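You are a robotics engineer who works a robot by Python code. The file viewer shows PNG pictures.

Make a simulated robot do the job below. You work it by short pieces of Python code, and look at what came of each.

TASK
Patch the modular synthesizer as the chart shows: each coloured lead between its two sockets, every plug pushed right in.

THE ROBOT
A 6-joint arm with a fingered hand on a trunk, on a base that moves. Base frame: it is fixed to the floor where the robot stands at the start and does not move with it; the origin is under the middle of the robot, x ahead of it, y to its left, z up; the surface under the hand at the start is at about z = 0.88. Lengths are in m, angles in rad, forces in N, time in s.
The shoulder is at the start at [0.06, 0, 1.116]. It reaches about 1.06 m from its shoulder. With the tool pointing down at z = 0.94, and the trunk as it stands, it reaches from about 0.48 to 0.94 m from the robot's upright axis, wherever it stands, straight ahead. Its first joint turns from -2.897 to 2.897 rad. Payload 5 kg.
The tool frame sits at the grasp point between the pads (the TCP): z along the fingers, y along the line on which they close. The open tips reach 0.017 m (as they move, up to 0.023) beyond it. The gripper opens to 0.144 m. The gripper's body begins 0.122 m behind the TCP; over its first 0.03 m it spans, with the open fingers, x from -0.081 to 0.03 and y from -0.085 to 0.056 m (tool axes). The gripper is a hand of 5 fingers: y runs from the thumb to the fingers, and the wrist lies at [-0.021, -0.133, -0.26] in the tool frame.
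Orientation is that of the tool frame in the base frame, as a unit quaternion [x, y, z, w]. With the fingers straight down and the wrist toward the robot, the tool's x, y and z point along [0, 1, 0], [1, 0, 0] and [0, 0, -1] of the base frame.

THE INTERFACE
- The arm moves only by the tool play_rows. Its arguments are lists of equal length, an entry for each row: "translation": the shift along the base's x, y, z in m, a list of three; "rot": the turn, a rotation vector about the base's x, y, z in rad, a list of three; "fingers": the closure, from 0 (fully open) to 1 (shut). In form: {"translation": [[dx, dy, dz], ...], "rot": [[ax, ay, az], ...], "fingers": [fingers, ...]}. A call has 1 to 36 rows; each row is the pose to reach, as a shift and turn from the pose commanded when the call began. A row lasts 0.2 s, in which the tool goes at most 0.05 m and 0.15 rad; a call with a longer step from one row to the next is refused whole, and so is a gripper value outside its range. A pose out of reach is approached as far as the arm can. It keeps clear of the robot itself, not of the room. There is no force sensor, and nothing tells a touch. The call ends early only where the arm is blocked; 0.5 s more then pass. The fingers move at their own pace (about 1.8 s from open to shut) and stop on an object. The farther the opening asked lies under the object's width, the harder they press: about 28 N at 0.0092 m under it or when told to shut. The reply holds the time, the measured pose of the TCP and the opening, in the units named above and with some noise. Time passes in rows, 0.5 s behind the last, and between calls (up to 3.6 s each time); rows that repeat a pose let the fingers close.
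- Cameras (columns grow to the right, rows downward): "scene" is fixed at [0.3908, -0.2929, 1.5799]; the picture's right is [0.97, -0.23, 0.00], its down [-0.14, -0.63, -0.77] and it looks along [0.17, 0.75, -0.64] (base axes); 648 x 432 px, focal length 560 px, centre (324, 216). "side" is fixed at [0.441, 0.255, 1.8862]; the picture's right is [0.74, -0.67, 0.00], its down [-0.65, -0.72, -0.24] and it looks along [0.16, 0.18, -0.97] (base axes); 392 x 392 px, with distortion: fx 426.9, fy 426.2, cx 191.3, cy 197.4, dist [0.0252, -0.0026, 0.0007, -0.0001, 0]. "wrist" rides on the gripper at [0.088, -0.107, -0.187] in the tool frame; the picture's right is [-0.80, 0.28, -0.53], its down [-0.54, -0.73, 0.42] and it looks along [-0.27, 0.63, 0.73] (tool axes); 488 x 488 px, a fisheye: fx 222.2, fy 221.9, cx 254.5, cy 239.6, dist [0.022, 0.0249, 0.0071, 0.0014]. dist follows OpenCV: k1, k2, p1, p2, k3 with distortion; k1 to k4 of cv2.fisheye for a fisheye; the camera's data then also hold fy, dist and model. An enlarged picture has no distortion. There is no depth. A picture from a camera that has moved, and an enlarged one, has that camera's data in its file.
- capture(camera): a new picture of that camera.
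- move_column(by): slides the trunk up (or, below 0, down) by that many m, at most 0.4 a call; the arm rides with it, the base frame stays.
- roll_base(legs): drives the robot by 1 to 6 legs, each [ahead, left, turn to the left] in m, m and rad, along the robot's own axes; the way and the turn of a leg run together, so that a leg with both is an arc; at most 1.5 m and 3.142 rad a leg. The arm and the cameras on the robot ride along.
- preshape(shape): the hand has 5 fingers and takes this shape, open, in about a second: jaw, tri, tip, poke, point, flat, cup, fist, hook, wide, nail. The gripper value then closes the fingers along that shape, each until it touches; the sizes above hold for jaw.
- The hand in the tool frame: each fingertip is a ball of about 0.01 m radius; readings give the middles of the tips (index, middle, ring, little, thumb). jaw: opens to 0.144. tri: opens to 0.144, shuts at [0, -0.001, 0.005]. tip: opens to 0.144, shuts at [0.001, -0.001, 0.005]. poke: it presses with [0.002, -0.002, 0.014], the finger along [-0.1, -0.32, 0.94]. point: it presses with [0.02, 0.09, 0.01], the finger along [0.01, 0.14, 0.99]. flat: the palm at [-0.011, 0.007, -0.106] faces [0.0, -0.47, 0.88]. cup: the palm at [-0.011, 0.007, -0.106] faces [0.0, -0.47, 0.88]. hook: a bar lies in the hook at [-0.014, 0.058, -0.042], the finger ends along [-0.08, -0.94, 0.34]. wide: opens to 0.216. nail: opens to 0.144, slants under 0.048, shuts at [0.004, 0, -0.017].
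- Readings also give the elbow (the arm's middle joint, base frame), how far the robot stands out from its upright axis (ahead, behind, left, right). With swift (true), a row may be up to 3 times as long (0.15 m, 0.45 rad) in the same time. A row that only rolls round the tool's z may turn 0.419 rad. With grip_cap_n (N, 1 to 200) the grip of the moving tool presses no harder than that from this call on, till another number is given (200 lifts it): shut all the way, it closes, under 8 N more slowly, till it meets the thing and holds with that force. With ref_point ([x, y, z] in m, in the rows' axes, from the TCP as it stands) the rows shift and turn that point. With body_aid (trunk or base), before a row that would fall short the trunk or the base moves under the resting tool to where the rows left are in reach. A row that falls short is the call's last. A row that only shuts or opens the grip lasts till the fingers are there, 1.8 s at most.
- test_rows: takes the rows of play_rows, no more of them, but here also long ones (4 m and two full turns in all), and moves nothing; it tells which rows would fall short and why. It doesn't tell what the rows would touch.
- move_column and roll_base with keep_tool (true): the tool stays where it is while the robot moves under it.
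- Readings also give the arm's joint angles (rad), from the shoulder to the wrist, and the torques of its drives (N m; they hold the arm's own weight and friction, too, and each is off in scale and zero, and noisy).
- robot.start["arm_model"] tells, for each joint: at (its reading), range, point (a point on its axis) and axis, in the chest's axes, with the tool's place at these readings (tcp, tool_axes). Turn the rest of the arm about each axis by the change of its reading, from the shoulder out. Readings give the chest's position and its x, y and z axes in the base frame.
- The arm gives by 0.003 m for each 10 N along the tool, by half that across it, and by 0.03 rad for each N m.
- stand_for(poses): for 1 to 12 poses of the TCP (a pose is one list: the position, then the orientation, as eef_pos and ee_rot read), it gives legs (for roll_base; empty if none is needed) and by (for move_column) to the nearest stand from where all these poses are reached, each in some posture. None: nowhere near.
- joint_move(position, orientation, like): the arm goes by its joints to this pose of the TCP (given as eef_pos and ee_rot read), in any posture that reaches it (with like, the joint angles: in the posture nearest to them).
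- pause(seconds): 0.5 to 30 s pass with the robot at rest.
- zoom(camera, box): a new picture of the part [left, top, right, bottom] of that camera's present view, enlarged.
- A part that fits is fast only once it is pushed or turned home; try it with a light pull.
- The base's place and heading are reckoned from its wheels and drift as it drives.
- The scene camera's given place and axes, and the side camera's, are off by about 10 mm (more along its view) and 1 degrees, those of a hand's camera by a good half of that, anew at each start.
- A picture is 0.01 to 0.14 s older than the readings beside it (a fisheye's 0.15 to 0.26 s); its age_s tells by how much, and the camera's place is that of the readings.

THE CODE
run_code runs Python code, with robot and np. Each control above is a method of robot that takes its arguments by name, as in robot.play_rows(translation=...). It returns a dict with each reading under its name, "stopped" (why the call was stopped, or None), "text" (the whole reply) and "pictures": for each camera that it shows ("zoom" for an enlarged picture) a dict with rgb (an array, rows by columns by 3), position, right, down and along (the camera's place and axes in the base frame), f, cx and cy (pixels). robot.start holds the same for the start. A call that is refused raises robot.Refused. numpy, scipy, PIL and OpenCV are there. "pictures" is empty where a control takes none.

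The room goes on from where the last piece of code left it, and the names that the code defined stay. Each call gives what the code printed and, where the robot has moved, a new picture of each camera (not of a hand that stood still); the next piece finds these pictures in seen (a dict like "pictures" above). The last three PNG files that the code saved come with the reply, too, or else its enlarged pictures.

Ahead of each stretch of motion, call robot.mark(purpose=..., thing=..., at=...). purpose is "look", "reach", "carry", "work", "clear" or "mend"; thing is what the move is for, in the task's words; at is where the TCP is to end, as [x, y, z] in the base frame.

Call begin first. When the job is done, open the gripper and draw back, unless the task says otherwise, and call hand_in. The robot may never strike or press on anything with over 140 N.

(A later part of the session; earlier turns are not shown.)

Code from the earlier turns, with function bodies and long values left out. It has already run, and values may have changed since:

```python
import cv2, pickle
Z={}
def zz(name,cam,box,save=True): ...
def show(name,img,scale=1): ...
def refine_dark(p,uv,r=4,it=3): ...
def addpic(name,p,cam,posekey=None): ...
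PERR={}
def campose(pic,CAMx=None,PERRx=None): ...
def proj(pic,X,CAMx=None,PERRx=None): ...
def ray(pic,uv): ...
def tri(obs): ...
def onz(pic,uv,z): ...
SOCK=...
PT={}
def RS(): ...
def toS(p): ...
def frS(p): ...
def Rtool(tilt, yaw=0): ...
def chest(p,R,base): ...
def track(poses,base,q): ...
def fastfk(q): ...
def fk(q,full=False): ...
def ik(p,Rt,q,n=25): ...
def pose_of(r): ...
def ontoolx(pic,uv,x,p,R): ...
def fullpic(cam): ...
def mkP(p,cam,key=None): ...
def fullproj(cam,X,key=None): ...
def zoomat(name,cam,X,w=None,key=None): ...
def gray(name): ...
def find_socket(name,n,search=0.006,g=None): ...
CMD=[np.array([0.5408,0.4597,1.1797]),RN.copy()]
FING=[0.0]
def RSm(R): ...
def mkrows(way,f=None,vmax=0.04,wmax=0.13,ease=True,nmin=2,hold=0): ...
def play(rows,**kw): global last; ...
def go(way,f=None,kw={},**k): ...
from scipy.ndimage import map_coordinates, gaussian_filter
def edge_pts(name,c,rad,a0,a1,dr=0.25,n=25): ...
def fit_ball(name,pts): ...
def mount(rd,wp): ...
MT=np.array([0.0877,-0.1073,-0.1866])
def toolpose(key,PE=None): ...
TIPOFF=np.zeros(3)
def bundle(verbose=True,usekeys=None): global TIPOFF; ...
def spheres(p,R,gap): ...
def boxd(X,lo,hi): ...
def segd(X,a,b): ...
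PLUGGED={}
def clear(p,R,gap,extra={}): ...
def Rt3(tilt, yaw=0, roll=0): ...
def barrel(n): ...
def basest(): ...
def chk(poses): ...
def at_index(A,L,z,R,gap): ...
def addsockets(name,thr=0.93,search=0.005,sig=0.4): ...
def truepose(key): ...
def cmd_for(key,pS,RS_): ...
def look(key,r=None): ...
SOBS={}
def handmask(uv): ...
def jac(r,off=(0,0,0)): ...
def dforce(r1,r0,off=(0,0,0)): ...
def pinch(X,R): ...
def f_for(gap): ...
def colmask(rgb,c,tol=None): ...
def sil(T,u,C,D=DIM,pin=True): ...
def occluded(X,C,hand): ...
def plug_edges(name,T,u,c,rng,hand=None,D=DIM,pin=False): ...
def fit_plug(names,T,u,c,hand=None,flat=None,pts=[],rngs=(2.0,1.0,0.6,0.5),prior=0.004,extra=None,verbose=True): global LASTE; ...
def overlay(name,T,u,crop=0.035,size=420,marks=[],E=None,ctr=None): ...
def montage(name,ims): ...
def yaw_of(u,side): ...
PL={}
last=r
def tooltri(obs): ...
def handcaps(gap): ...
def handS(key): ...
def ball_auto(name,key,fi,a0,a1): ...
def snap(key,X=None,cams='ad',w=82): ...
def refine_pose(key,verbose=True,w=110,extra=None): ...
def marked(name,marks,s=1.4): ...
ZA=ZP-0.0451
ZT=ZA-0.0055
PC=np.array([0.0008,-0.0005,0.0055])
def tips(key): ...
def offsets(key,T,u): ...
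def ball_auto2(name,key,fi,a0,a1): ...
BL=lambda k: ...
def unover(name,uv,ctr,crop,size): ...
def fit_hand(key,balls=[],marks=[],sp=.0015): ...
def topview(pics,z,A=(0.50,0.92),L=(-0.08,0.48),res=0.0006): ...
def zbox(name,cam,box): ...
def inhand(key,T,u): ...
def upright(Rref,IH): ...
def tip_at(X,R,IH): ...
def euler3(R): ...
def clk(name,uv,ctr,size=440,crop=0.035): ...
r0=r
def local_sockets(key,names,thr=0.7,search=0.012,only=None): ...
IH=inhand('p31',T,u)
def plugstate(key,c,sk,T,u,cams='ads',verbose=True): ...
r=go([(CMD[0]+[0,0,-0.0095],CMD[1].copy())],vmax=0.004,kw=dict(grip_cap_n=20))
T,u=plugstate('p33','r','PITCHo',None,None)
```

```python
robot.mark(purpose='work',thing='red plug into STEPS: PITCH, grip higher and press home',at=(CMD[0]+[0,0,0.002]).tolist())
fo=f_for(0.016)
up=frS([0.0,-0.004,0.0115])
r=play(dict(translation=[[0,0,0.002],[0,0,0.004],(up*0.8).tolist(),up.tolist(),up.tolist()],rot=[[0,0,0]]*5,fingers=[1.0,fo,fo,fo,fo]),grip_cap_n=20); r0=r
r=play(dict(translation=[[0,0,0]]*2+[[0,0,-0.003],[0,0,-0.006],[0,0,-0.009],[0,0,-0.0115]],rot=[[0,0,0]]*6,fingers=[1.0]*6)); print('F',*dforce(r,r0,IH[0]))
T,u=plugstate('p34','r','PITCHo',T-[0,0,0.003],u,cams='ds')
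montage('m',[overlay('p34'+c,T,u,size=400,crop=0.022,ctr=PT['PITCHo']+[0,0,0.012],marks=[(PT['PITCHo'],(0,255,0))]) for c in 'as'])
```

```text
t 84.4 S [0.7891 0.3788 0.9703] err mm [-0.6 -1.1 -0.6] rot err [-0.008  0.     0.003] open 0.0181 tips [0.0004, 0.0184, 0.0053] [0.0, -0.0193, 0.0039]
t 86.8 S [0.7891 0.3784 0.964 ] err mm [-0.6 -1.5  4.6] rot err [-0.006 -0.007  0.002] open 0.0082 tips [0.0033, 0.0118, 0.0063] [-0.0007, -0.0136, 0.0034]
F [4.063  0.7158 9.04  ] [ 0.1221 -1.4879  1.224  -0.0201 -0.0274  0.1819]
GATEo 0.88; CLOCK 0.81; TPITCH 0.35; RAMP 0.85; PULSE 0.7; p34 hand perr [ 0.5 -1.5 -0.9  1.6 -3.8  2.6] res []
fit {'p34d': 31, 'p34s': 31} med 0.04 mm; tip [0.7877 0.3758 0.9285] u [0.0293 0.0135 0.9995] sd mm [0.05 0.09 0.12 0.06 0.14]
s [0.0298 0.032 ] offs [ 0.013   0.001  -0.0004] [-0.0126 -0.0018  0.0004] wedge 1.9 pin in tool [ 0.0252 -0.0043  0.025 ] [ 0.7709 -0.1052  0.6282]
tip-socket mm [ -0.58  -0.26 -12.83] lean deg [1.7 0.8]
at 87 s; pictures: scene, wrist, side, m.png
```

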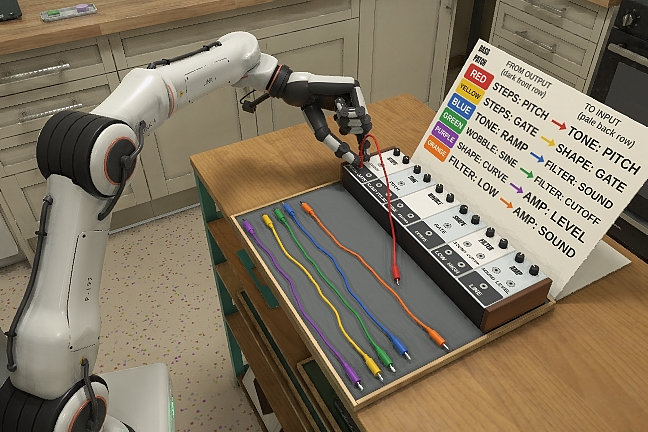

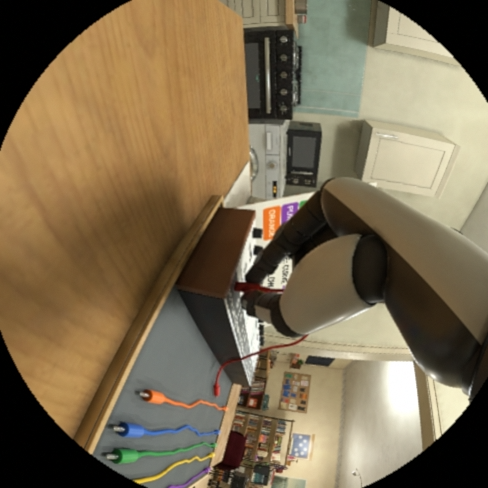

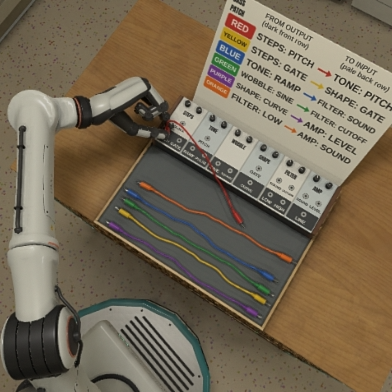

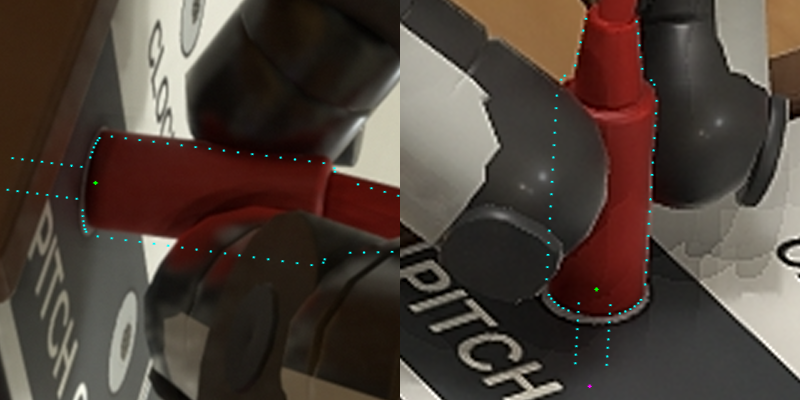

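```python
r=play(dict(translation=[[0,0,-0.002],[0,0,-0.003]],rot=[[0,0,0]]*2,fingers=[1.0]*2)); print('F',*dforce(r,r0,IH[0]))
r=play(dict(translation=[[0,0,0.004],[0,0,0.008],[0,0,0.0095]],rot=[[0,0,0]]*3,fingers=[1.0]*3)); print('F',*dforce(r,r0,IH[0]))
back=frS([-0.006,0.035,0.03]); fo=f_for(0.019)
robot.mark(purpose='clear',thing='red plug in STEPS: PITCH',at=(CMD[0]+back).tolist())
r=play(dict(translation=[[0,0,-0.001],[0,0,-0.001],(back*0.15).tolist(),(back*0.5).tolist(),(back*0.85).tolist(),back.tolist()],rot=[[0,0,0]]*6,fingers=[fo]*6))
T,u=plugstate('p35','r','PITCHo',T,u,cams='ads')
PLUGGED['PITCHo']='r'
zbox('T1','scene',[220,130,565,360])
im=overlay('p35s',T,u,size=300,crop=0.03,ctr=PT['PITCHo']+[0,0,0.018]); tv=topview(['T1'],ZT+0.004,A=(0.6,0.78),L=(-0.06,0.42)); 
montage('m',[im,cv2.resize(tv,(800,300))])
```

```text
t 87.6 S [0.7885 0.3789 0.9637] err mm [-1.2 -1.   7.3] rot err [-0.007 -0.009 -0.   ] open 0.0084 tips [0.0033, 0.0118, 0.0063] [-0.0007, -0.0136, 0.0034]
F [ 3.782   0.3767 13.0071] [-0.0445 -1.8758  1.9088 -0.0889 -0.0275  0.2435]
t 88.7 S [0.7879 0.3785 0.966 ] err mm [-1.9 -1.5  0.1] rot err [-0.006 -0.002 -0.004] open 0.0083 tips [0.0033, 0.0118, 0.0063] [0.001, -0.0147, 0.0025]
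F [ 1.3512 -0.7224  1.2142] [ 0.2833 -0.6762  0.1388  0.061  -0.0167  0.0708]
t 90.4 S [0.783  0.4141 0.9953] err mm [-0.8 -0.8 -0.6] rot err [-0.006 -0.002 -0.004] open 0.0162 tips [0.0012, 0.0203, 0.0064] [0.0004, -0.0204, 0.0046]
GATEo 0.92; CLOCK 0.87; RAMP 0.91; PULSE 0.9; SINE 0.72; SGATE 0.8; p35 hand perr [-1.3 -1.  -0.3  1.6 -5.1  2.7] res []
fit {'p35a': 48, 'p35d': 58, 'p35s': 58} med 0.16 mm; tip [0.7884 0.3762 0.9286] u [-0.0043  0.0084  1.    ] sd mm [0.03 0.03 0.07 0.06 0.07]
s [0.0617 0.0609] offs [ 0.0146  0.0344 -0.0002] [-0.0261  0.0315 -0.0004] wedge 58.7 pin in tool [ 0.0271 -0.0012  0.0712] [ 0.7731 -0.0641  0.6311]
tip-socket mm [  0.09   0.08 -12.79] lean deg [-0.2  0.5]
at 90 s; pictures: scene, wrist, side, m.png
```

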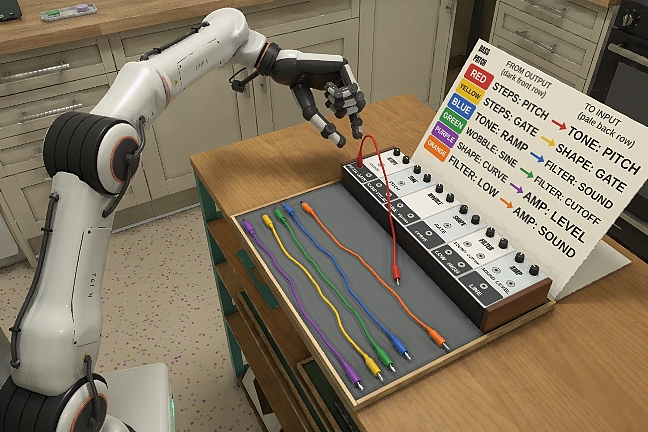

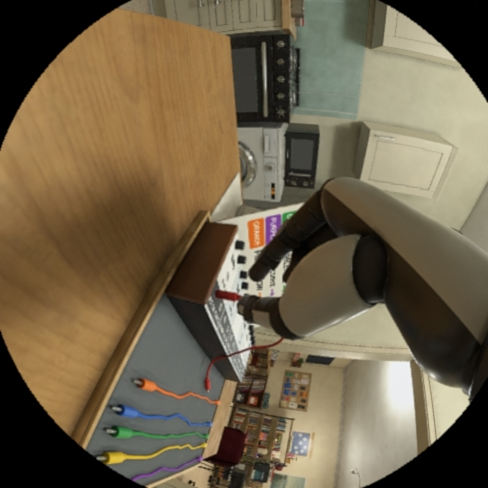

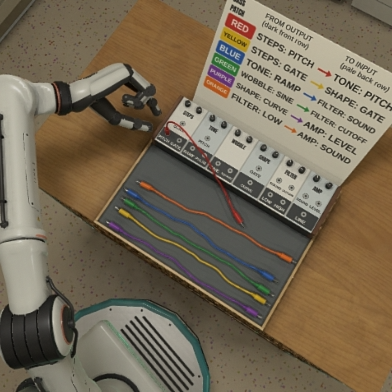

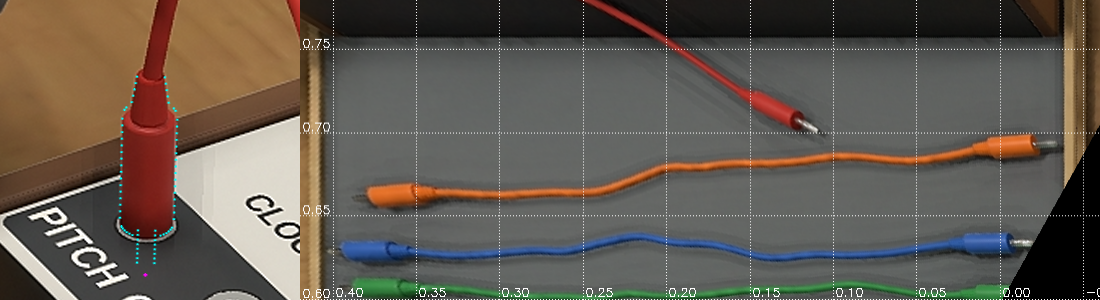

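```python
X=frS([0.714,0.135,ZA]); zoomat('q1s','scene',X); zoomat('q1d','side',X,w=66)
T,u=fit_plug(['q1s','q1d'],frS([0.699,0.108,ZA]),frS([0.45,0.89,0.05]),'r',rngs=(4,3,2,1,0.5)); PL['rR']=(T,u); print(yaw_of(u,'R'),'elev',np.degrees(np.arcsin(u[2])),toS(T+u*0.03))
def cord3d(c,start,dirn,pics,n=30,step=0.011):
    """trace a cord in 3D from two pictures"""
    DT={}
    for nm in pics:
        m=colmask(Z[nm]['rgb'],c).astype(np.uint8); DT[nm]=cv2.distanceTransform(1-m,cv2.DIST_L2,3)-cv2.distanceTransform(m,cv2.DIST_L2,3)
    rs=np.random.RandomState(0); beams=[(0.,[np.array(start)],np.array(dirn))]
    for i in range(n):
        nb=[]
        for cost,P,d in beams:
            D=d+rs.randn(150,3)*0.28; D/=np.linalg.norm(D,axis=1)[:,None]; Q=P[-1]+D*step; cc=6*((D-d)**2).sum(1)
            for nm in pics:
                for QQ in (Q,(Q+P[-1])/2):
                    uv=proj(nm,QQ); cc+=np.minimum(map_coordinates(DT[nm],[uv[:,1]-.5,uv[:,0]-.5],order=1,mode='nearest')+2,5)**2*0.12
            cc+=(Q[:,2]<ZT)*20
            for j in np.argsort(cc)[:8]: nb.append((cost+cc[j],P+[Q[j]],D[j]))
        nb.sort(key=lambda b:b[0]); beams=nb[:40]
    return np.array(beams[0][1])
zbox('T3','scene',[300,110,540,330]); zbox('T4','side',[140,90,300,250])
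P=cord3d('r',T+u*0.049,u,['T3','T4'],n=30); print(toS(P)[::2])
montage('m',[overlay(n,T,u,size=400,crop=0.05) for n in ['q1s','q1d']])
```

```text
fit {'q1s': 58, 'q1d': 58} med 0.13 mm; tip [0.7009 0.1093 0.8964] u [ 0.4505  0.8927 -0.0073] sd mm [0.04 0.06 0.11 0.08 0.14]
-26.777583292695976 elev -0.41807923987789536 [0.7144 0.136  0.8962]
[[0.723  0.153  0.896 ]
 [0.7357 0.1709 0.8945]
 [0.7483 0.1889 0.8951]
 [0.7606 0.2071 0.895 ]
 [0.7712 0.2263 0.8932]
 [0.7819 0.2455 0.8918]
 [0.7933 0.2643 0.8909]
 [0.8029 0.284  0.892 ]
 [0.8119 0.304  0.8926]
 [0.8222 0.3234 0.891 ]
 [0.8346 0.3415 0.892 ]
 [0.8452 0.3607 0.8931]
 [0.8546 0.3806 0.8934]
 [0.8631 0.4009 0.8927]
 [0.8719 0.421  0.8919]
 [0.8801 0.4414 0.8914]]
at 90 s; pictures: m.png
```

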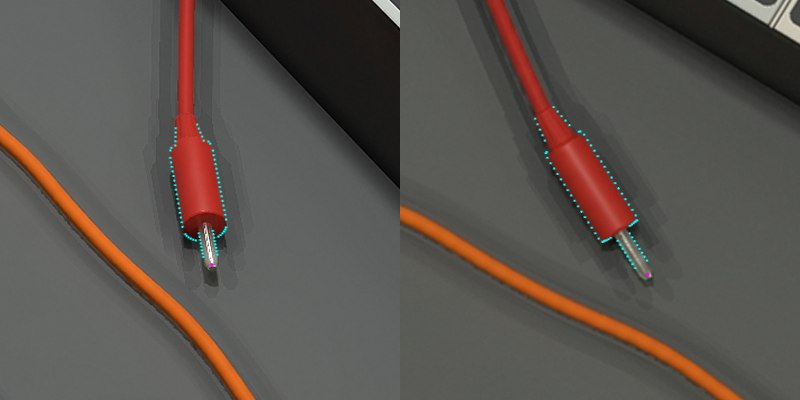

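```python
zoomat('p35c','wrist',frS([0.755,0.235,0.945]),w=130,key='p35')
P=cord3d('r',T+u*0.049,u+[0,0,0.1],['p35c','T3','T4'],n=30); print(np.round(toS(P)[::2],3).tolist())
montage('m',[marked('p35c',P,0.88)[:429],marked('T3',P,1.0)[:429,100:500],marked('T4',P,1.1)[:429]])
```

```text
[[0.723, 0.153, 0.896], [0.734, 0.171, 0.902], [0.745, 0.189, 0.909], [0.752, 0.205, 0.921], [0.757, 0.221, 0.936], [0.761, 0.234, 0.953], [0.767, 0.247, 0.97], [0.771, 0.259, 0.988], [0.771, 0.273, 1.005], [0.773, 0.289, 1.02], [0.778, 0.307, 1.03], [0.784, 0.328, 1.036], [0.789, 0.348, 1.028], [0.792, 0.365, 1.015], [0.791, 0.375, 0.996], [0.79, 0.379, 0.974]]
at 90 s; pictures: m.png
```

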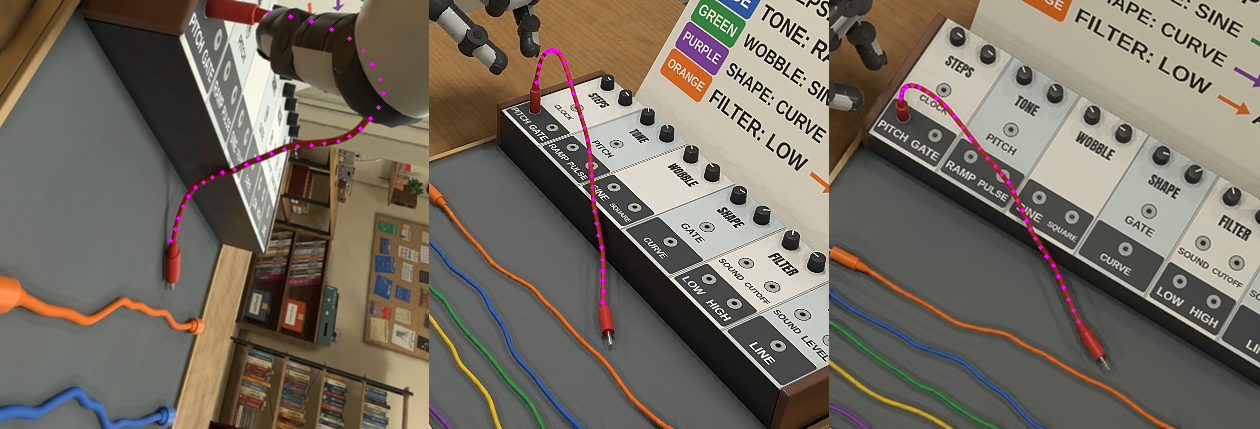

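```python
Ra=Rt3(-57,15,-4); Rb=Rt3(-58,8,-4)
W0=(pinch([0.70,0.40,0.985],Rt3(-52,8,-3)),Rt3(-52,8,-3))
W1=(pinch([0.69,0.25,0.965],Rt3(-55,12,-4)),Rt3(-55,12,-4))
W2=(pinch([0.708,0.10,0.935],Ra),Ra)
W3=(pinch([0.7135,0.086,0.918],Ra),Ra)
for w in (W0,W1,W2,W3,(pinch([0.7135,0.086,ZT+0.012],Ra),Ra)): print(clear(*w,0.008))
chk([W0,W1,W2,W3])
robot.mark(purpose='reach',thing='red lead, other plug',at=frS([0.70,0.137,ZT+0.011]).tolist())
r=go([cmd_for('p35',*w) for w in (W0,W1,W2,W3)],f=f_for(0.009),vmax=0.035); r0=r
PERR['p36']=np.zeros(6); p,R=snap('p36',cams='ads')
fit_hand('p36',[('p36s',0,40,120),('p36d',0,10,90),('p36d',4,0,70),('p36s',4,-30,20)])
print([toS(x) for x in tips('p36')])
montage('m',[overlay('p36'+c,T,u,size=440,crop=0.05,ctr=frS([0.71,0.105,0.905]),marks=[(x,(0,255,0)) for x in tips('p36')]) for c in 'ads'])
```

```text
{'synth': (np.float64(52.2), 'i1'), 'tray': (np.float64(94.1), 'i20'), 'knob': (np.float64(141.7), 'i1'), 'PITCHo': (np.float64(61.9), 'i1')}
{'synth': (np.float64(44.1), 'i1'), 'tray': (np.float64(73.9), 'i20'), 'knob': (np.float64(142.2), 'm2'), 'PITCHo': (np.float64(80.8), 'i3')}
{'synth': (np.float64(16.5), 'i2'), 'tray': (np.float64(43.4), 'i20'), 'knob': (np.float64(117.6), 'm2'), 'PITCHo': (np.float64(174.0), 'i3')}
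{'synth': (np.float64(8.8), 'i2'), 'tray': (np.float64(26.4), 'i20'), 'knob': (np.float64(109.5), 'm2'), 'PITCHo': (np.float64(184.1), 'i3')}
{'synth': (np.float64(2.3), 'm2'), 'tray': (np.float64(11.1), 'i20'), 'knob': (np.float64(108.9), 'm2'), 'PITCHo': (np.float64(184.1), 'i3')}
[0.7   0.404 0.989] [-1.11  0.33  1.47 -1.62  1.67  0.15] err 0.0 sv 0.084
[0.689 0.254 0.969] [-0.92  0.01  1.95 -1.64  1.33  0.33] err 0.0 sv 0.109
[0.707 0.104 0.939] [-0.57 -0.13  2.19 -1.73  0.89  0.5 ] err 0.0 sv 0.09
[0.713 0.09  0.922] [-0.53 -0.1   2.21 -1.78  0.85  0.58] err 0.0 sv 0.086
t 94.3 S [0.7136 0.089  0.9234] err mm [-1.2 -1.7 -0. ] rot err [ 0.     0.002 -0.004] open 0.0081 tips [0.0016, 0.0145, 0.0056] [0.0003, -0.0162, 0.0035]
no sockets
pinch [0.7149 0.086  0.9191] index [0.7293 0.0902 0.9193] thumb [0.6993 0.0833 0.9196]
p36 hand perr [ 1.   0.7  0.9 -0.5 -0.5  1.3] res [ 0.7 -0.7  0.6  0.1 -0.2 -0.4 -1.7  1.3]
[array([0.731 , 0.0898, 0.9199]), array([0.701 , 0.083 , 0.9201])]
at 94 s; pictures: scene, wrist, side, m.png
```

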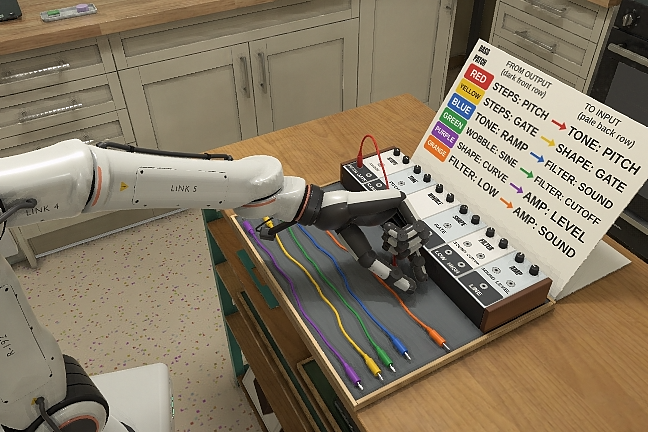

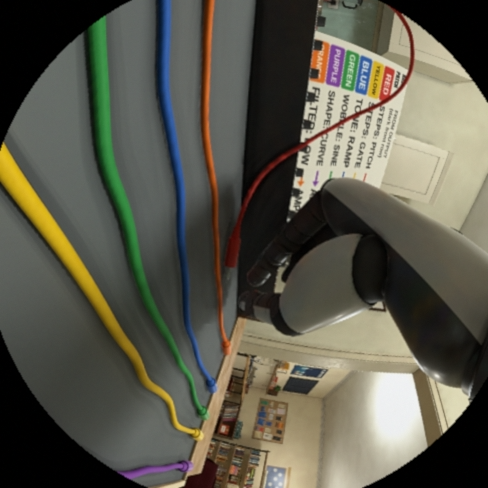

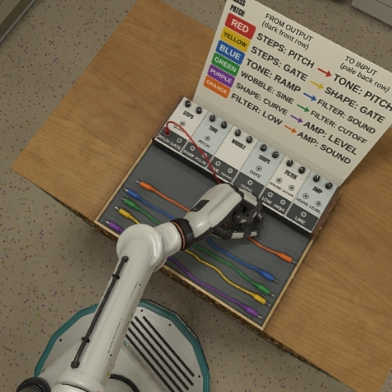

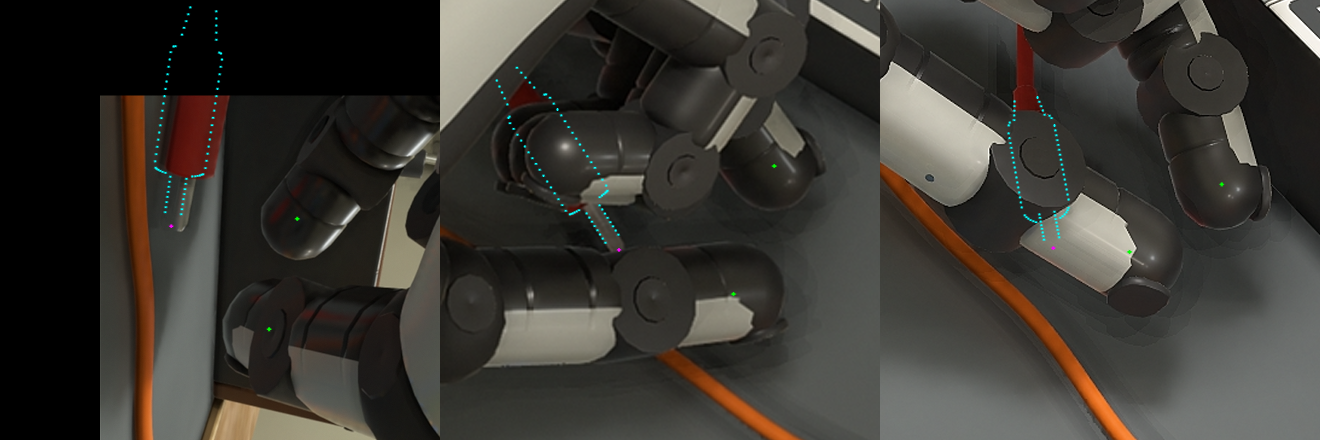

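```python
def plug_mark(key,T,u,c,s=0.02):
    nm=key+'m'; zoomat(nm,'wrist',T+u*0.025,w=82,key=key)
    T2,u2=fit_plug([nm],T,u,c,hand=handS(key),rngs=(4,2,1,0.5),extra=lambda a,b:(b-u)/0.01,verbose=False)
    return (nm,proj(nm,T2+u2*s),T+u*s)
fit_hand('p36',[('p36s',0,40,120),('p36d',0,10,90),('p36d',4,0,70)],[plug_mark('p36',T,u,'r')]); print([toS(x) for x in tips('p36')])
zc=ZT+0.0125
Ra=Rt3(-57,15,-4); Rb=Rt3(-58,8,-4)
way=[(pinch([0.7125,0.086,zc],Ra),Ra),(pinch([0.694,0.088,zc],Ra),Ra),(pinch([0.696,0.112,zc],Rb),Rb)]
rows=mkrows([cmd_for('p36',*w) for w in way],vmax=0.007,wmax=0.04); n=len(rows['rot'])
rows['fingers']=[FING[0] if i<n*0.45 else f_for(0.021) for i in range(n)]
robot.mark(purpose='reach',thing='red lead, other plug',at=frS([0.70,0.137,ZT+0.011]).tolist())
r=play(rows); print('F',*dforce(r,r0,PC))
PERR['p37']=PERR['p36'].copy(); p,R=snap('p37',cams='ads')
T,u=fit_plug(['p37s','p37d'],T,u,'r',hand=handS('p37'),rngs=(4,3,2,1,0.5),flat=ZA); print(yaw_of(u,'R'),toS(T+u*0.03))
montage('m',[overlay('p37'+c,T,u,size=440,crop=0.05,ctr=frS([0.70,0.125,0.9]),marks=[(x,(0,255,0)) for x in tips('p37')]) for c in 'ads'])
```

```text
p36 hand perr [ 1.2  0.7 -1.2 -0.4  0.4  2.6] res [ 0.6  1.5  0.   0.1 -1.2  1.2 -0.9  0.5]
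[array([0.7314, 0.09  , 0.9175]), array([0.7014, 0.0831, 0.9178])]
t 96.8 S [0.6932 0.1156 0.9082] err mm [-1.4 -0.4 -0.6] rot err [0.001 0.    0.   ] open 0.0198 tips [0.0014, 0.0186, 0.0061] [-0.0009, -0.0243, 0.0052]
F [-3.3063 -0.5477  2.3237] [ 0.118  -1.7187  1.8549 -0.1954 -0.138   0.0916]
no sockets
pinch [0.6959 0.1114 0.9036] index [0.7149 0.1139 0.9041] thumb [0.6724 0.1074 0.9036]
fit {'p37s': 36, 'p37d': 9} med 0.12 mm; tip [0.7008 0.1088 0.8963] u [ 0.4093  0.9124 -0.0014] sd mm [0.06 0.07 0.11 0.12 0.16]
-24.158584442110413 [0.7131 0.1362 0.8962]
at 97 s; pictures: scene, wrist, side, m.png
```

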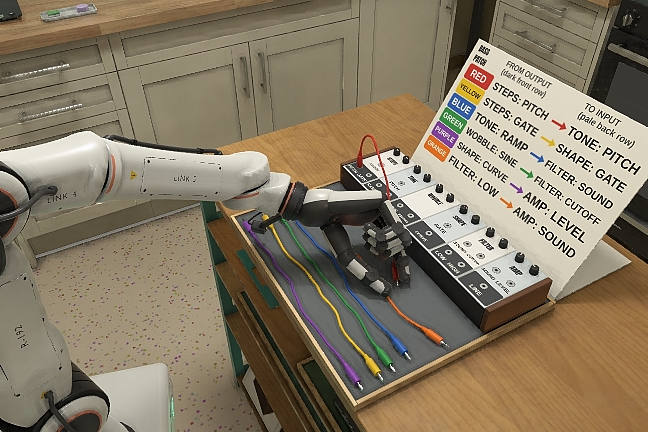

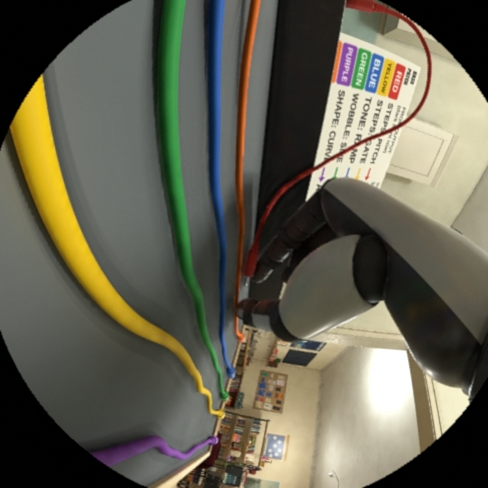

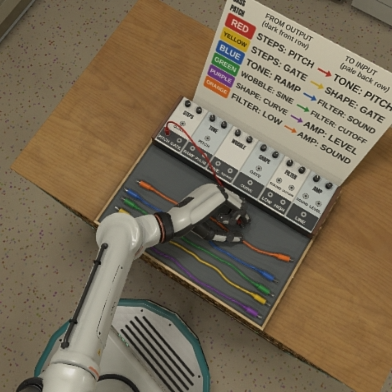

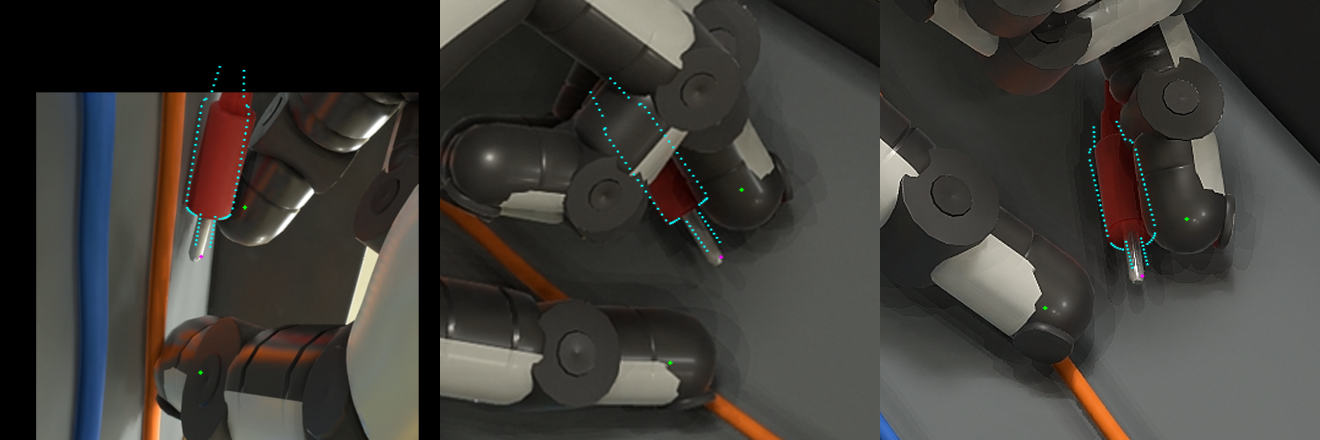

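```python
Rc_=Rt3(-59,2,-4.5)
way=[(pinch([0.6945,0.137,ZT+0.012],Rc_),Rc_)]
print(clear(*way[0],0.021))
r=go([cmd_for('p36',*w) for w in way],vmax=0.006,wmax=0.04); print('F',*dforce(r,r0,PC))
PERR['p38']=PERR['p36'].copy(); p,R=snap('p38',cams='ads')
T,u=fit_plug(['p38s','p38d'],T+frS([-0.01,0.002,0]),u+frS([-0.1,0,0]),'r',hand=handS('p38'),rngs=(4,3,2,1,0.5),flat=ZA); print(yaw_of(u,'R'),toS(T+u*0.03)); offsets('p38',T,u)
montage('m',[overlay('p38'+c,T,u,size=440,crop=0.045,ctr=frS([0.695,0.135,0.9]),marks=[(x,(0,255,0)) for x in tips('p38')]) for c in 'ads'])
```

```text
{'synth': (np.float64(11.8), 'i2'), 'tray': (np.float64(8.0), 'cam0'), 'knob': (np.float64(119.2), 'm2'), 'PITCHo': (np.float64(138.2), 'i3')}
t 98.6 S [0.6938 0.1394 0.9082] err mm [ 0.3 -1.8  0. ] rot err [0.002 0.003 0.   ] open 0.02 tips [0.0007, 0.0199, 0.0058] [-0.0004, -0.0208, 0.0039]
F [ 0.6651 -0.7316  0.3029] [-0.4832 -2.0487  3.2046 -0.3663 -0.0997  0.1723]
no sockets
pinch [0.6934 0.1366 0.9038] index [0.7138 0.137  0.9053] thumb [0.673  0.1366 0.9041]
fit {'p38s': 48, 'p38d': 44} med 0.04 mm; tip [0.6971 0.1109 0.8964] u [ 0.2049  0.9788 -0.0042] sd mm [0.04 0.05 0.09 0.1  0.12]
-11.826444084087012 [0.7033 0.1402 0.8962]
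s [0.028  0.0193] offs [ 0.011  -0.0023  0.0086] [-0.0279  0.0059  0.0074] wedge 25.9 pin in tool [-0.006   0.0016  0.0316] [-0.5186 -0.2397  0.8207]
at 99 s; pictures: scene, wrist, side, m.png
```

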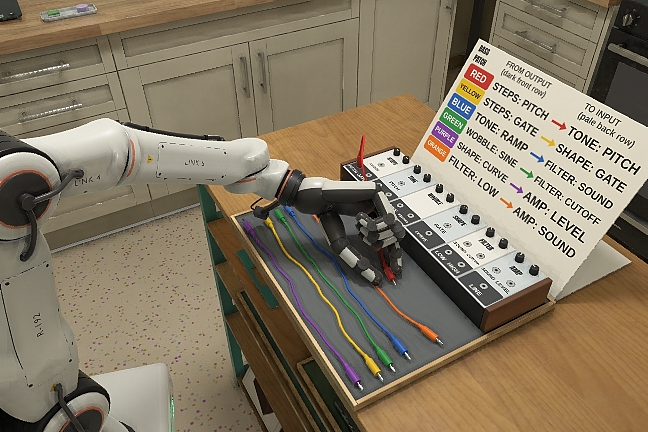

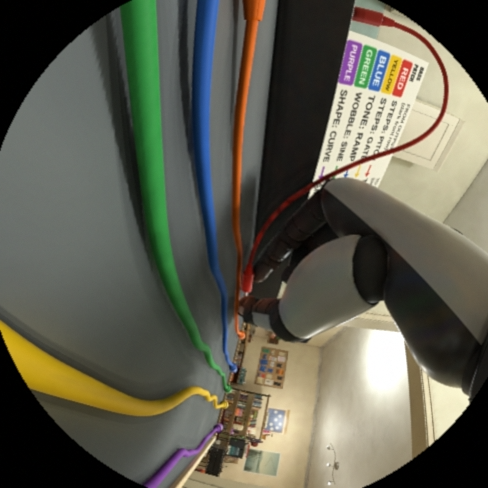

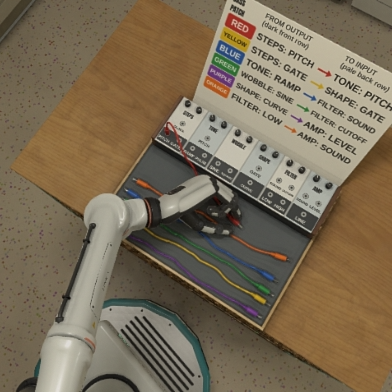

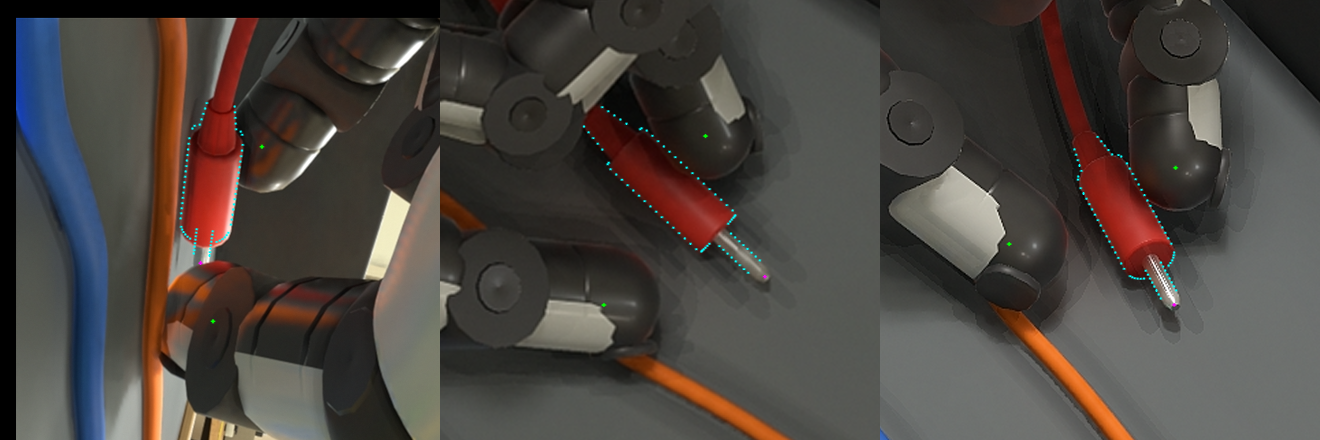

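```python
fit_hand('p38',[('p38s',0,40,120),('p38d',0,10,90),('p38d',4,-30,40),('p38s',4,-40,20)],[plug_mark('p38',T,u,'r')]); print([toS(x) for x in tips('p38')])
r0=last
G=toS(T+u*0.029)
Rg=Rt3(-59.5,-5,-4.5); Pg=pinch([G[0]-0.0005,G[1],ZT+0.0100],Rg); print(clear(Pg,Rg,0.0145))
rows=mkrows([cmd_for('p38',pinch([G[0]-0.002,G[1],ZT+0.013],Rg),Rg),cmd_for('p38',Pg,Rg)],f=f_for(0.0145),vmax=0.002,wmax=0.03)
r=play(rows); print('F',*dforce(r,r0,PC))
PERR['p39']=PERR['p38'].copy(); p,R=snap('p39',cams='ads')
T,u=fit_plug(['p39s','p39d'],T,u,'r',hand=handS('p39'),rngs=(3,2,1,0.5),flat=ZA); print(yaw_of(u,'R'),toS(T+u*0.03))
fit_hand('p39',[('p39s',0,40,120),('p39d',0,10,90),('p39d',4,-30,40),('p39s',4,-40,20)],[plug_mark('p39',T,u,'r')]); offsets('p39',T,u)
montage('m',[overlay('p39'+c,T,u,size=400,ctr=T+u*0.025,marks=[(x,(0,255,0)) for x in tips('p39')]) for c in 'ads'])
```

```text
p38 hand perr [ 1.9  1.3 -0.8  0.7  0.1  2.8] res [ 0.7  0.3  0.5  0.2 -0.6  0.6 -0.4 -1.4  0.2 -0.1]
[array([0.7148, 0.1365, 0.9052]), array([0.6741, 0.136 , 0.9039])]
{'synth': (np.float64(-0.3), 'i2'), 'tray': (np.float64(4.1), 'cam0'), 'knob': (np.float64(106.8), 'm2'), 'PITCHo': (np.float64(132.9), 'i3')}
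t 100.6 S [0.7024 0.1431 0.9057] err mm [ 0.2 -0.3  0.9] rot err [-0.     0.002 -0.001] open 0.0122 tips [0.0013, 0.0167, 0.0064] [-0.001, -0.019, 0.0033]
F [0.1679 2.3971 0.2028] [ 0.1844 -0.5905  0.0599  0.0525 -0.0505  0.0245]
no sockets
pinch [0.7046 0.1401 0.9009] index [0.7217 0.1381 0.9014] thumb [0.6861 0.1427 0.9021]
fit {'p39s': 55, 'p39d': 58} med 0.07 mm; tip [0.6931 0.1118 0.8966] u [ 0.3769  0.9259 -0.0257] sd mm [0.04 0.06 0.13 0.11 0.16]
-22.147589032033945 [0.7044 0.1396 0.8958]
p39 hand perr [ 1.3  0.3 -0.4  0.4 -0.2  0.8] res [ 2.6  3.  -3.1 -1.9  0.6  2.9 -1.1 -1.2 -0.3 -0. ]
s [0.0326 0.0235] offs [ 0.015  -0.0059  0.0056] [-0.0172  0.0072  0.0061] wedge 18.7 pin in tool [-0.0099 -0.0086  0.0318] [-0.5274 -0.2915  0.798 ]
at 101 s; pictures: scene, wrist, side, m.png
```

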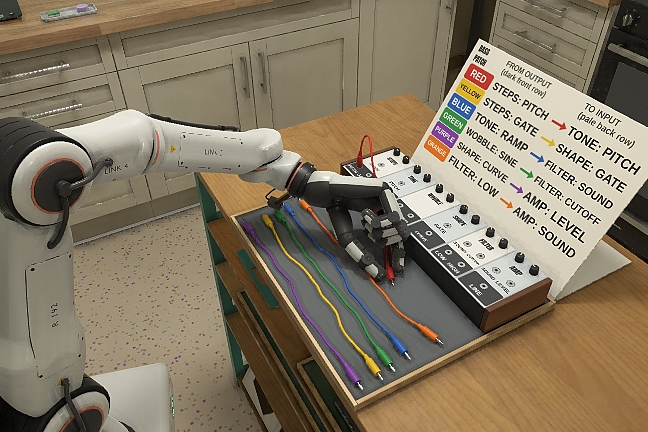

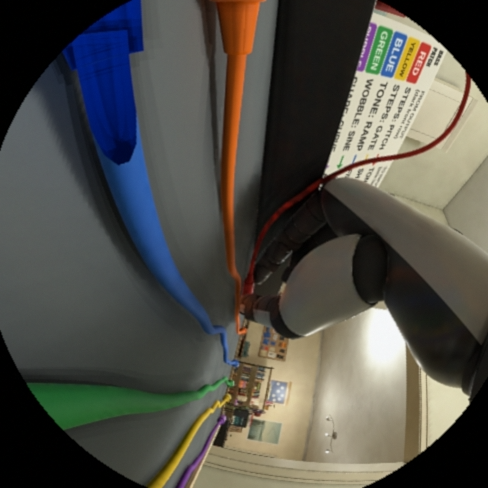

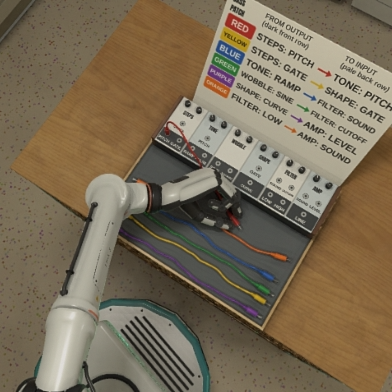

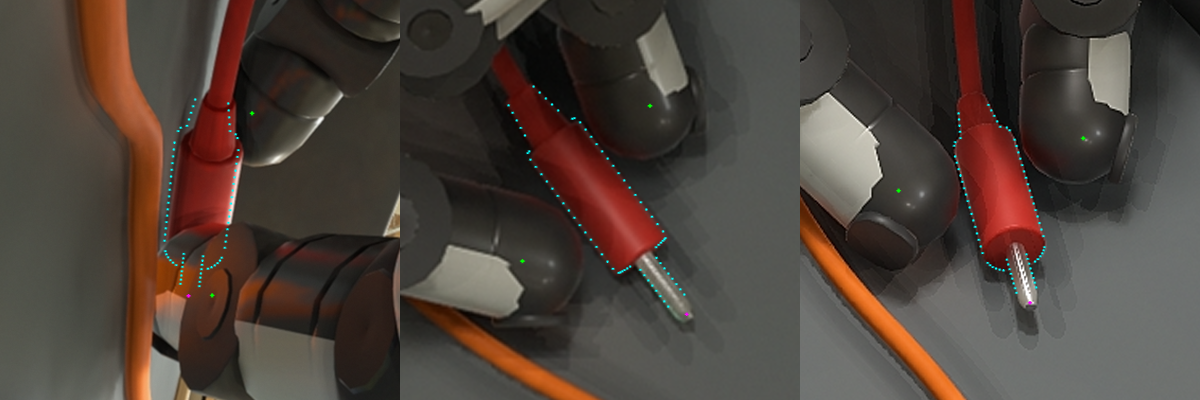

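```python
r=play(dict(translation=[[0,0,-0.001]]*5,rot=[[0,0,0]]*5,fingers=[FING[0]]+[1.0]*4),grip_cap_n=5); print('F',*dforce(r,r0,PC))
dist=r['fingertips'][0][1]-r['fingertips'][4][1]; print('pad distance',dist)
PERR['p40']=PERR['p39'].copy(); p,R=snap('p40',cams='ads')
T,u=fit_plug(['p40s','p40d'],T,u+frS([-0.08,0,0]),'r',hand=handS('p40'),rngs=(3,2,1,0.5),flat=ZA); print(yaw_of(u,'R'),toS(T+u*0.03)); offsets('p40',T,u)
ims=[overlay('p40'+c,T,u,size=330,ctr=T+u*0.025) for c in 'ds']
if dist>0.025:
    IH=inhand('p40',T,u)
    robot.mark(purpose='carry',thing='red lead, other plug to TONE: PITCH',at=(PT['TPITCH']+[0,0,0.03]).tolist())
    r=go([(CMD[0]+frS([-0.003,0,0.022]),CMD[1].copy())],vmax=0.008)
    PERR['p41']=PERR['p39'].copy(); p,R=snap('p41',cams='ads'); T,u=p+R@IH[0],R@IH[1]
    ims+=[overlay('p41'+c,T,u,size=330,ctr=T+u*0.025) for c in 'as']
montage('m',ims)
```

```text
t 102.7 S [0.701  0.1422 0.9057] err mm [-1.2 -1.1  1.9] rot err [-0.     0.002 -0.001] open 0.0022 tips [0.0018, 0.0108, 0.0064] [-0.0021, -0.0147, 0.0041]
F [-1.2455  2.3064  0.7274] [ 0.1716 -1.0463  0.4821  0.0735 -0.1493 -0.063 ]
pad distance 0.025500000000000002
no sockets
pinch [0.7032 0.1387 0.9013] index [0.7145 0.1374 0.9009] thumb [0.6888 0.1397 0.9034]
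fit {'p40s': 36, 'p40d': 38} med 0.07 mm; tip [0.6929 0.1112 0.8962] u [ 0.2979  0.9546 -0.0032] sd mm [0.04 0.06 0.13 0.11 0.17]
-17.330648752782434 [0.7019 0.1398 0.8961]
s [0.0305 0.025 ] offs [ 0.0125 -0.0039  0.0044] [-0.0116  0.0036  0.0068] wedge 24.0 pin in tool [-0.0096 -0.0087  0.0322] [-0.5107 -0.2126  0.8331]
t 104.2 S [0.6981 0.1415 0.9268] err mm [-1.1 -1.9  1. ] rot err [0.002 0.003 0.003] open 0.0 tips [0.003, 0.0063, 0.0048] [0.0007, -0.0107, 0.0041]
no sockets
pinch [0.6987 0.1393 0.9213] index [0.7057 0.1404 0.9203] thumb [0.6886 0.1413 0.9213]
at 104 s; pictures: scene, wrist, side, m.png
```

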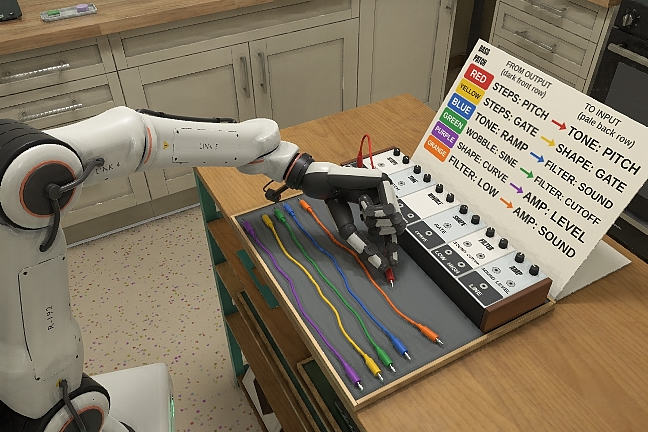

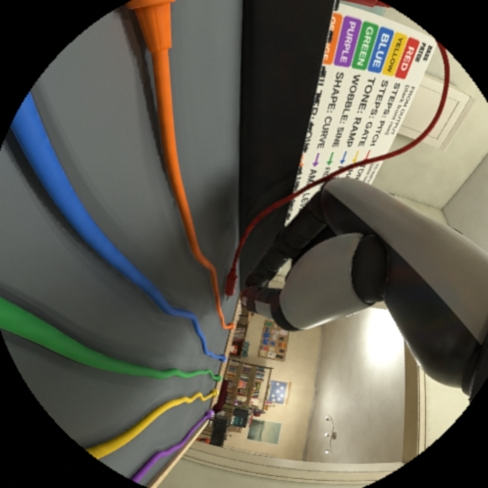

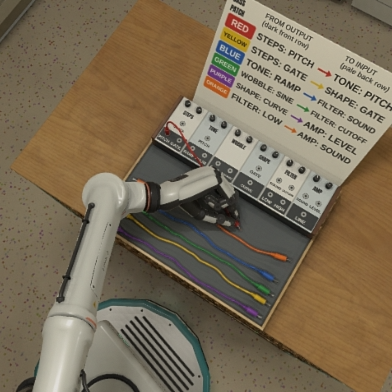

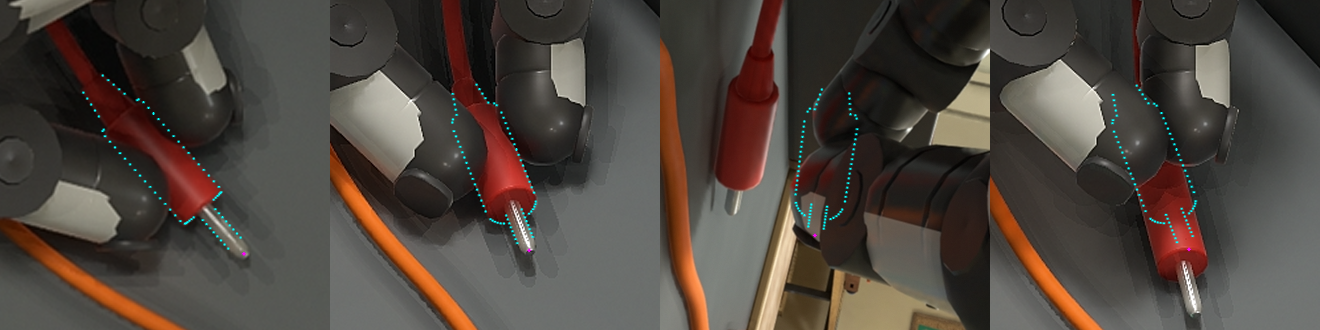

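```python
zoomat('q2s','scene',frS([0.70,0.135,ZA])); zoomat('q2d','side',frS([0.70,0.135,ZA]),w=66)
T,u=fit_plug(['q2s','q2d'],frS([0.693,0.111,ZA]),frS([0.35,0.93,0]),'r',hand=handS('p41'),rngs=(4,3,2,1,0.5),flat=ZA); print(yaw_of(u,'R'),toS(T+u*0.029))
zbox('T1','scene',[220,170,565,400]); zbox('T2','side',[90,90,340,340])
a=topview(['T1'],ZT+0.003,A=(0.58,0.78),L=(-0.05,0.42),res=0.0008); b=topview(['T2'],ZT+0.003,A=(0.58,0.78),L=(-0.05,0.42),res=0.0008)
show('m',np.concatenate([np.concatenate([a,b],0),np.concatenate([overlay(n,T,u,size=a.shape[0]) for n in ['q2s','q2d']],0)],1))
for A,yw in [(0.675,-22),(0.675,-26),(0.67,-28)]:
    Rg=Rt3(-58,yw,-6); print(A,yw,clear(pinch([A,0.148,ZT+0.011],Rg),Rg,0.014),pinch([A,0.148,ZT+0.011],Rg)+Rg@MT)
```

```text
fit {'q2s': 46, 'q2d': 26} med 0.06 mm; tip [0.6913 0.1113 0.8964] u [0.379  0.9253 0.0106] sd mm [0.06 0.07 0.18 0.15 0.23]
-22.274766231758832 [0.7023 0.1381 0.8967]
0.675 -22 {'synth': (np.float64(9.0), 'i3'), 'tray': (np.float64(7.8), 'cam0'), 'knob': (np.float64(114.8), 'i3'), 'PITCHo': (np.float64(111.9), 'cam0')} [0.6521 0.3826 0.9185]
0.675 -26 {'synth': (np.float64(4.3), 'i3'), 'tray': (np.float64(7.8), 'cam0'), 'knob': (np.float64(109.7), 'i3'), 'PITCHo': (np.float64(95.8), 'cam0')} [0.6685 0.3837 0.9185]
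0.67 -28 {'synth': (np.float64(6.7), 'i3'), 'tray': (np.float64(7.8), 'cam0'), 'knob': (np.float64(112.1), 'i3'), 'PITCHo': (np.float64(92.6), 'cam0')} [0.6717 0.3837 0.9185]
at 104 s; pictures: m.png
```

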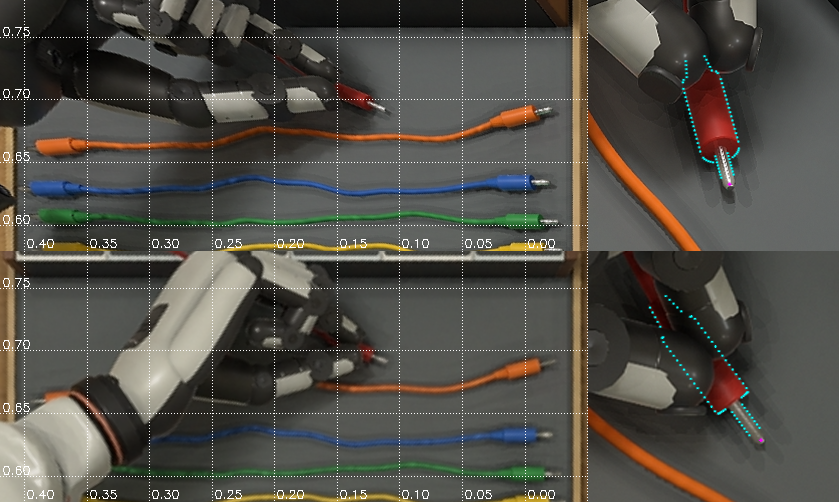

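```python
zbox('zs','scene',[220,100,565,400]); zbox('zd','side',[90,60,340,340])
```

```text
at 104 s; pictures: 372_zoom.png, 373_zoom.png
```

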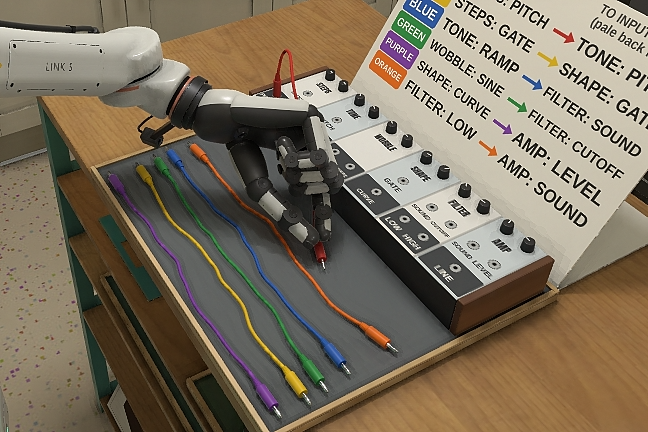

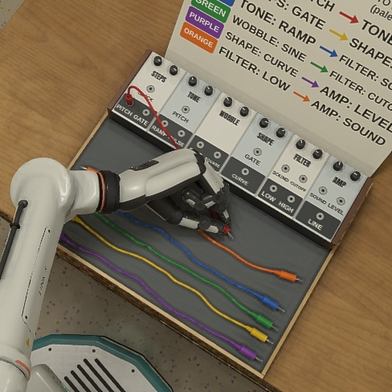

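```python
print(toS(T),toS(u),yaw_of(u,'R'))
G=toS(T+u*0.029); print(G)
for X,R in [((G[0],G[1],ZT+0.0108),Rt3(-59.5,-5,-4.5)),((0.690,0.142,ZT+0.0108),Rt3(-59,-12,-5)),((0.675,0.148,ZT+0.0105),Rt3(-58.5,-22,-5.5)),((0.675,0.148,ZT+0.0105),Rt3(-59,-25,-5)),((0.672,0.148,ZT+0.0105),Rt3(-59,-26,-5))]:
    p=pinch(X,R); print(X,clear(p,R,0.015),'cam',p+R@MT)
print(last['fingertips'],last['opening'])
print(TIPOFF)
tv=topview(['zd'],ZA); show('tv',tv) if False else None
```

```text
[0.6913 0.1113 0.8964] [0.379  0.9253 0.0106] -22.274766231758832
[0.7023 0.1381 0.8967]
(np.float64(0.7022919745240973), np.float64(0.1381325464901702), 0.9015229717724577) {'synth': (np.float64(-0.1), 'i2'), 'tray': (np.float64(4.9), 'cam0'), 'knob': (np.float64(107.0), 'm2'), 'PITCHo': (np.float64(134.1), 'i3')} cam [0.6127 0.3564 0.9157]
(0.69, 0.142, 0.9015229717724577) {'synth': (np.float64(5.9), 'i3'), 'tray': (np.float64(5.8), 'cam0'), 'knob': (np.float64(112.3), 'i3'), 'PITCHo': (np.float64(136.6), 'cam0')} cam [0.6274 0.3694 0.9166]
(0.675, 0.148, 0.9012229717724576) {'synth': (np.float64(7.9), 'i3'), 'tray': (np.float64(6.4), 'cam0'), 'knob': (np.float64(114.2), 'i3'), 'PITCHo': (np.float64(111.7), 'cam0')} cam [0.6525 0.3827 0.9171]
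(0.675, 0.148, 0.9012229717724576) {'synth': (np.float64(3.3), 'i3'), 'tray': (np.float64(5.5), 'cam0'), 'knob': (np.float64(109.9), 'i3'), 'PITCHo': (np.float64(99.5), 'cam0')} cam [0.6651 0.3837 0.9163]
(0.672, 0.148, 0.9012229717724576) {'synth': (np.float64(5.0), 'i3'), 'tray': (np.float64(5.5), 'cam0'), 'knob': (np.float64(111.5), 'i3'), 'PITCHo': (np.float64(98.4), 'cam0')} cam [0.6663 0.3838 0.9163]
[[0.003, 0.0063, 0.0048], [-0.0116, -0.0044, -0.0787], [-0.0361, -0.0071, -0.0893], [-0.052, -0.0092, -0.0968], [0.0007, -0.0107, 0.0041]] 0.0
[-0.0001  0.      0.0011]
at 104 s; pictures: none, as the robot has not moved
```

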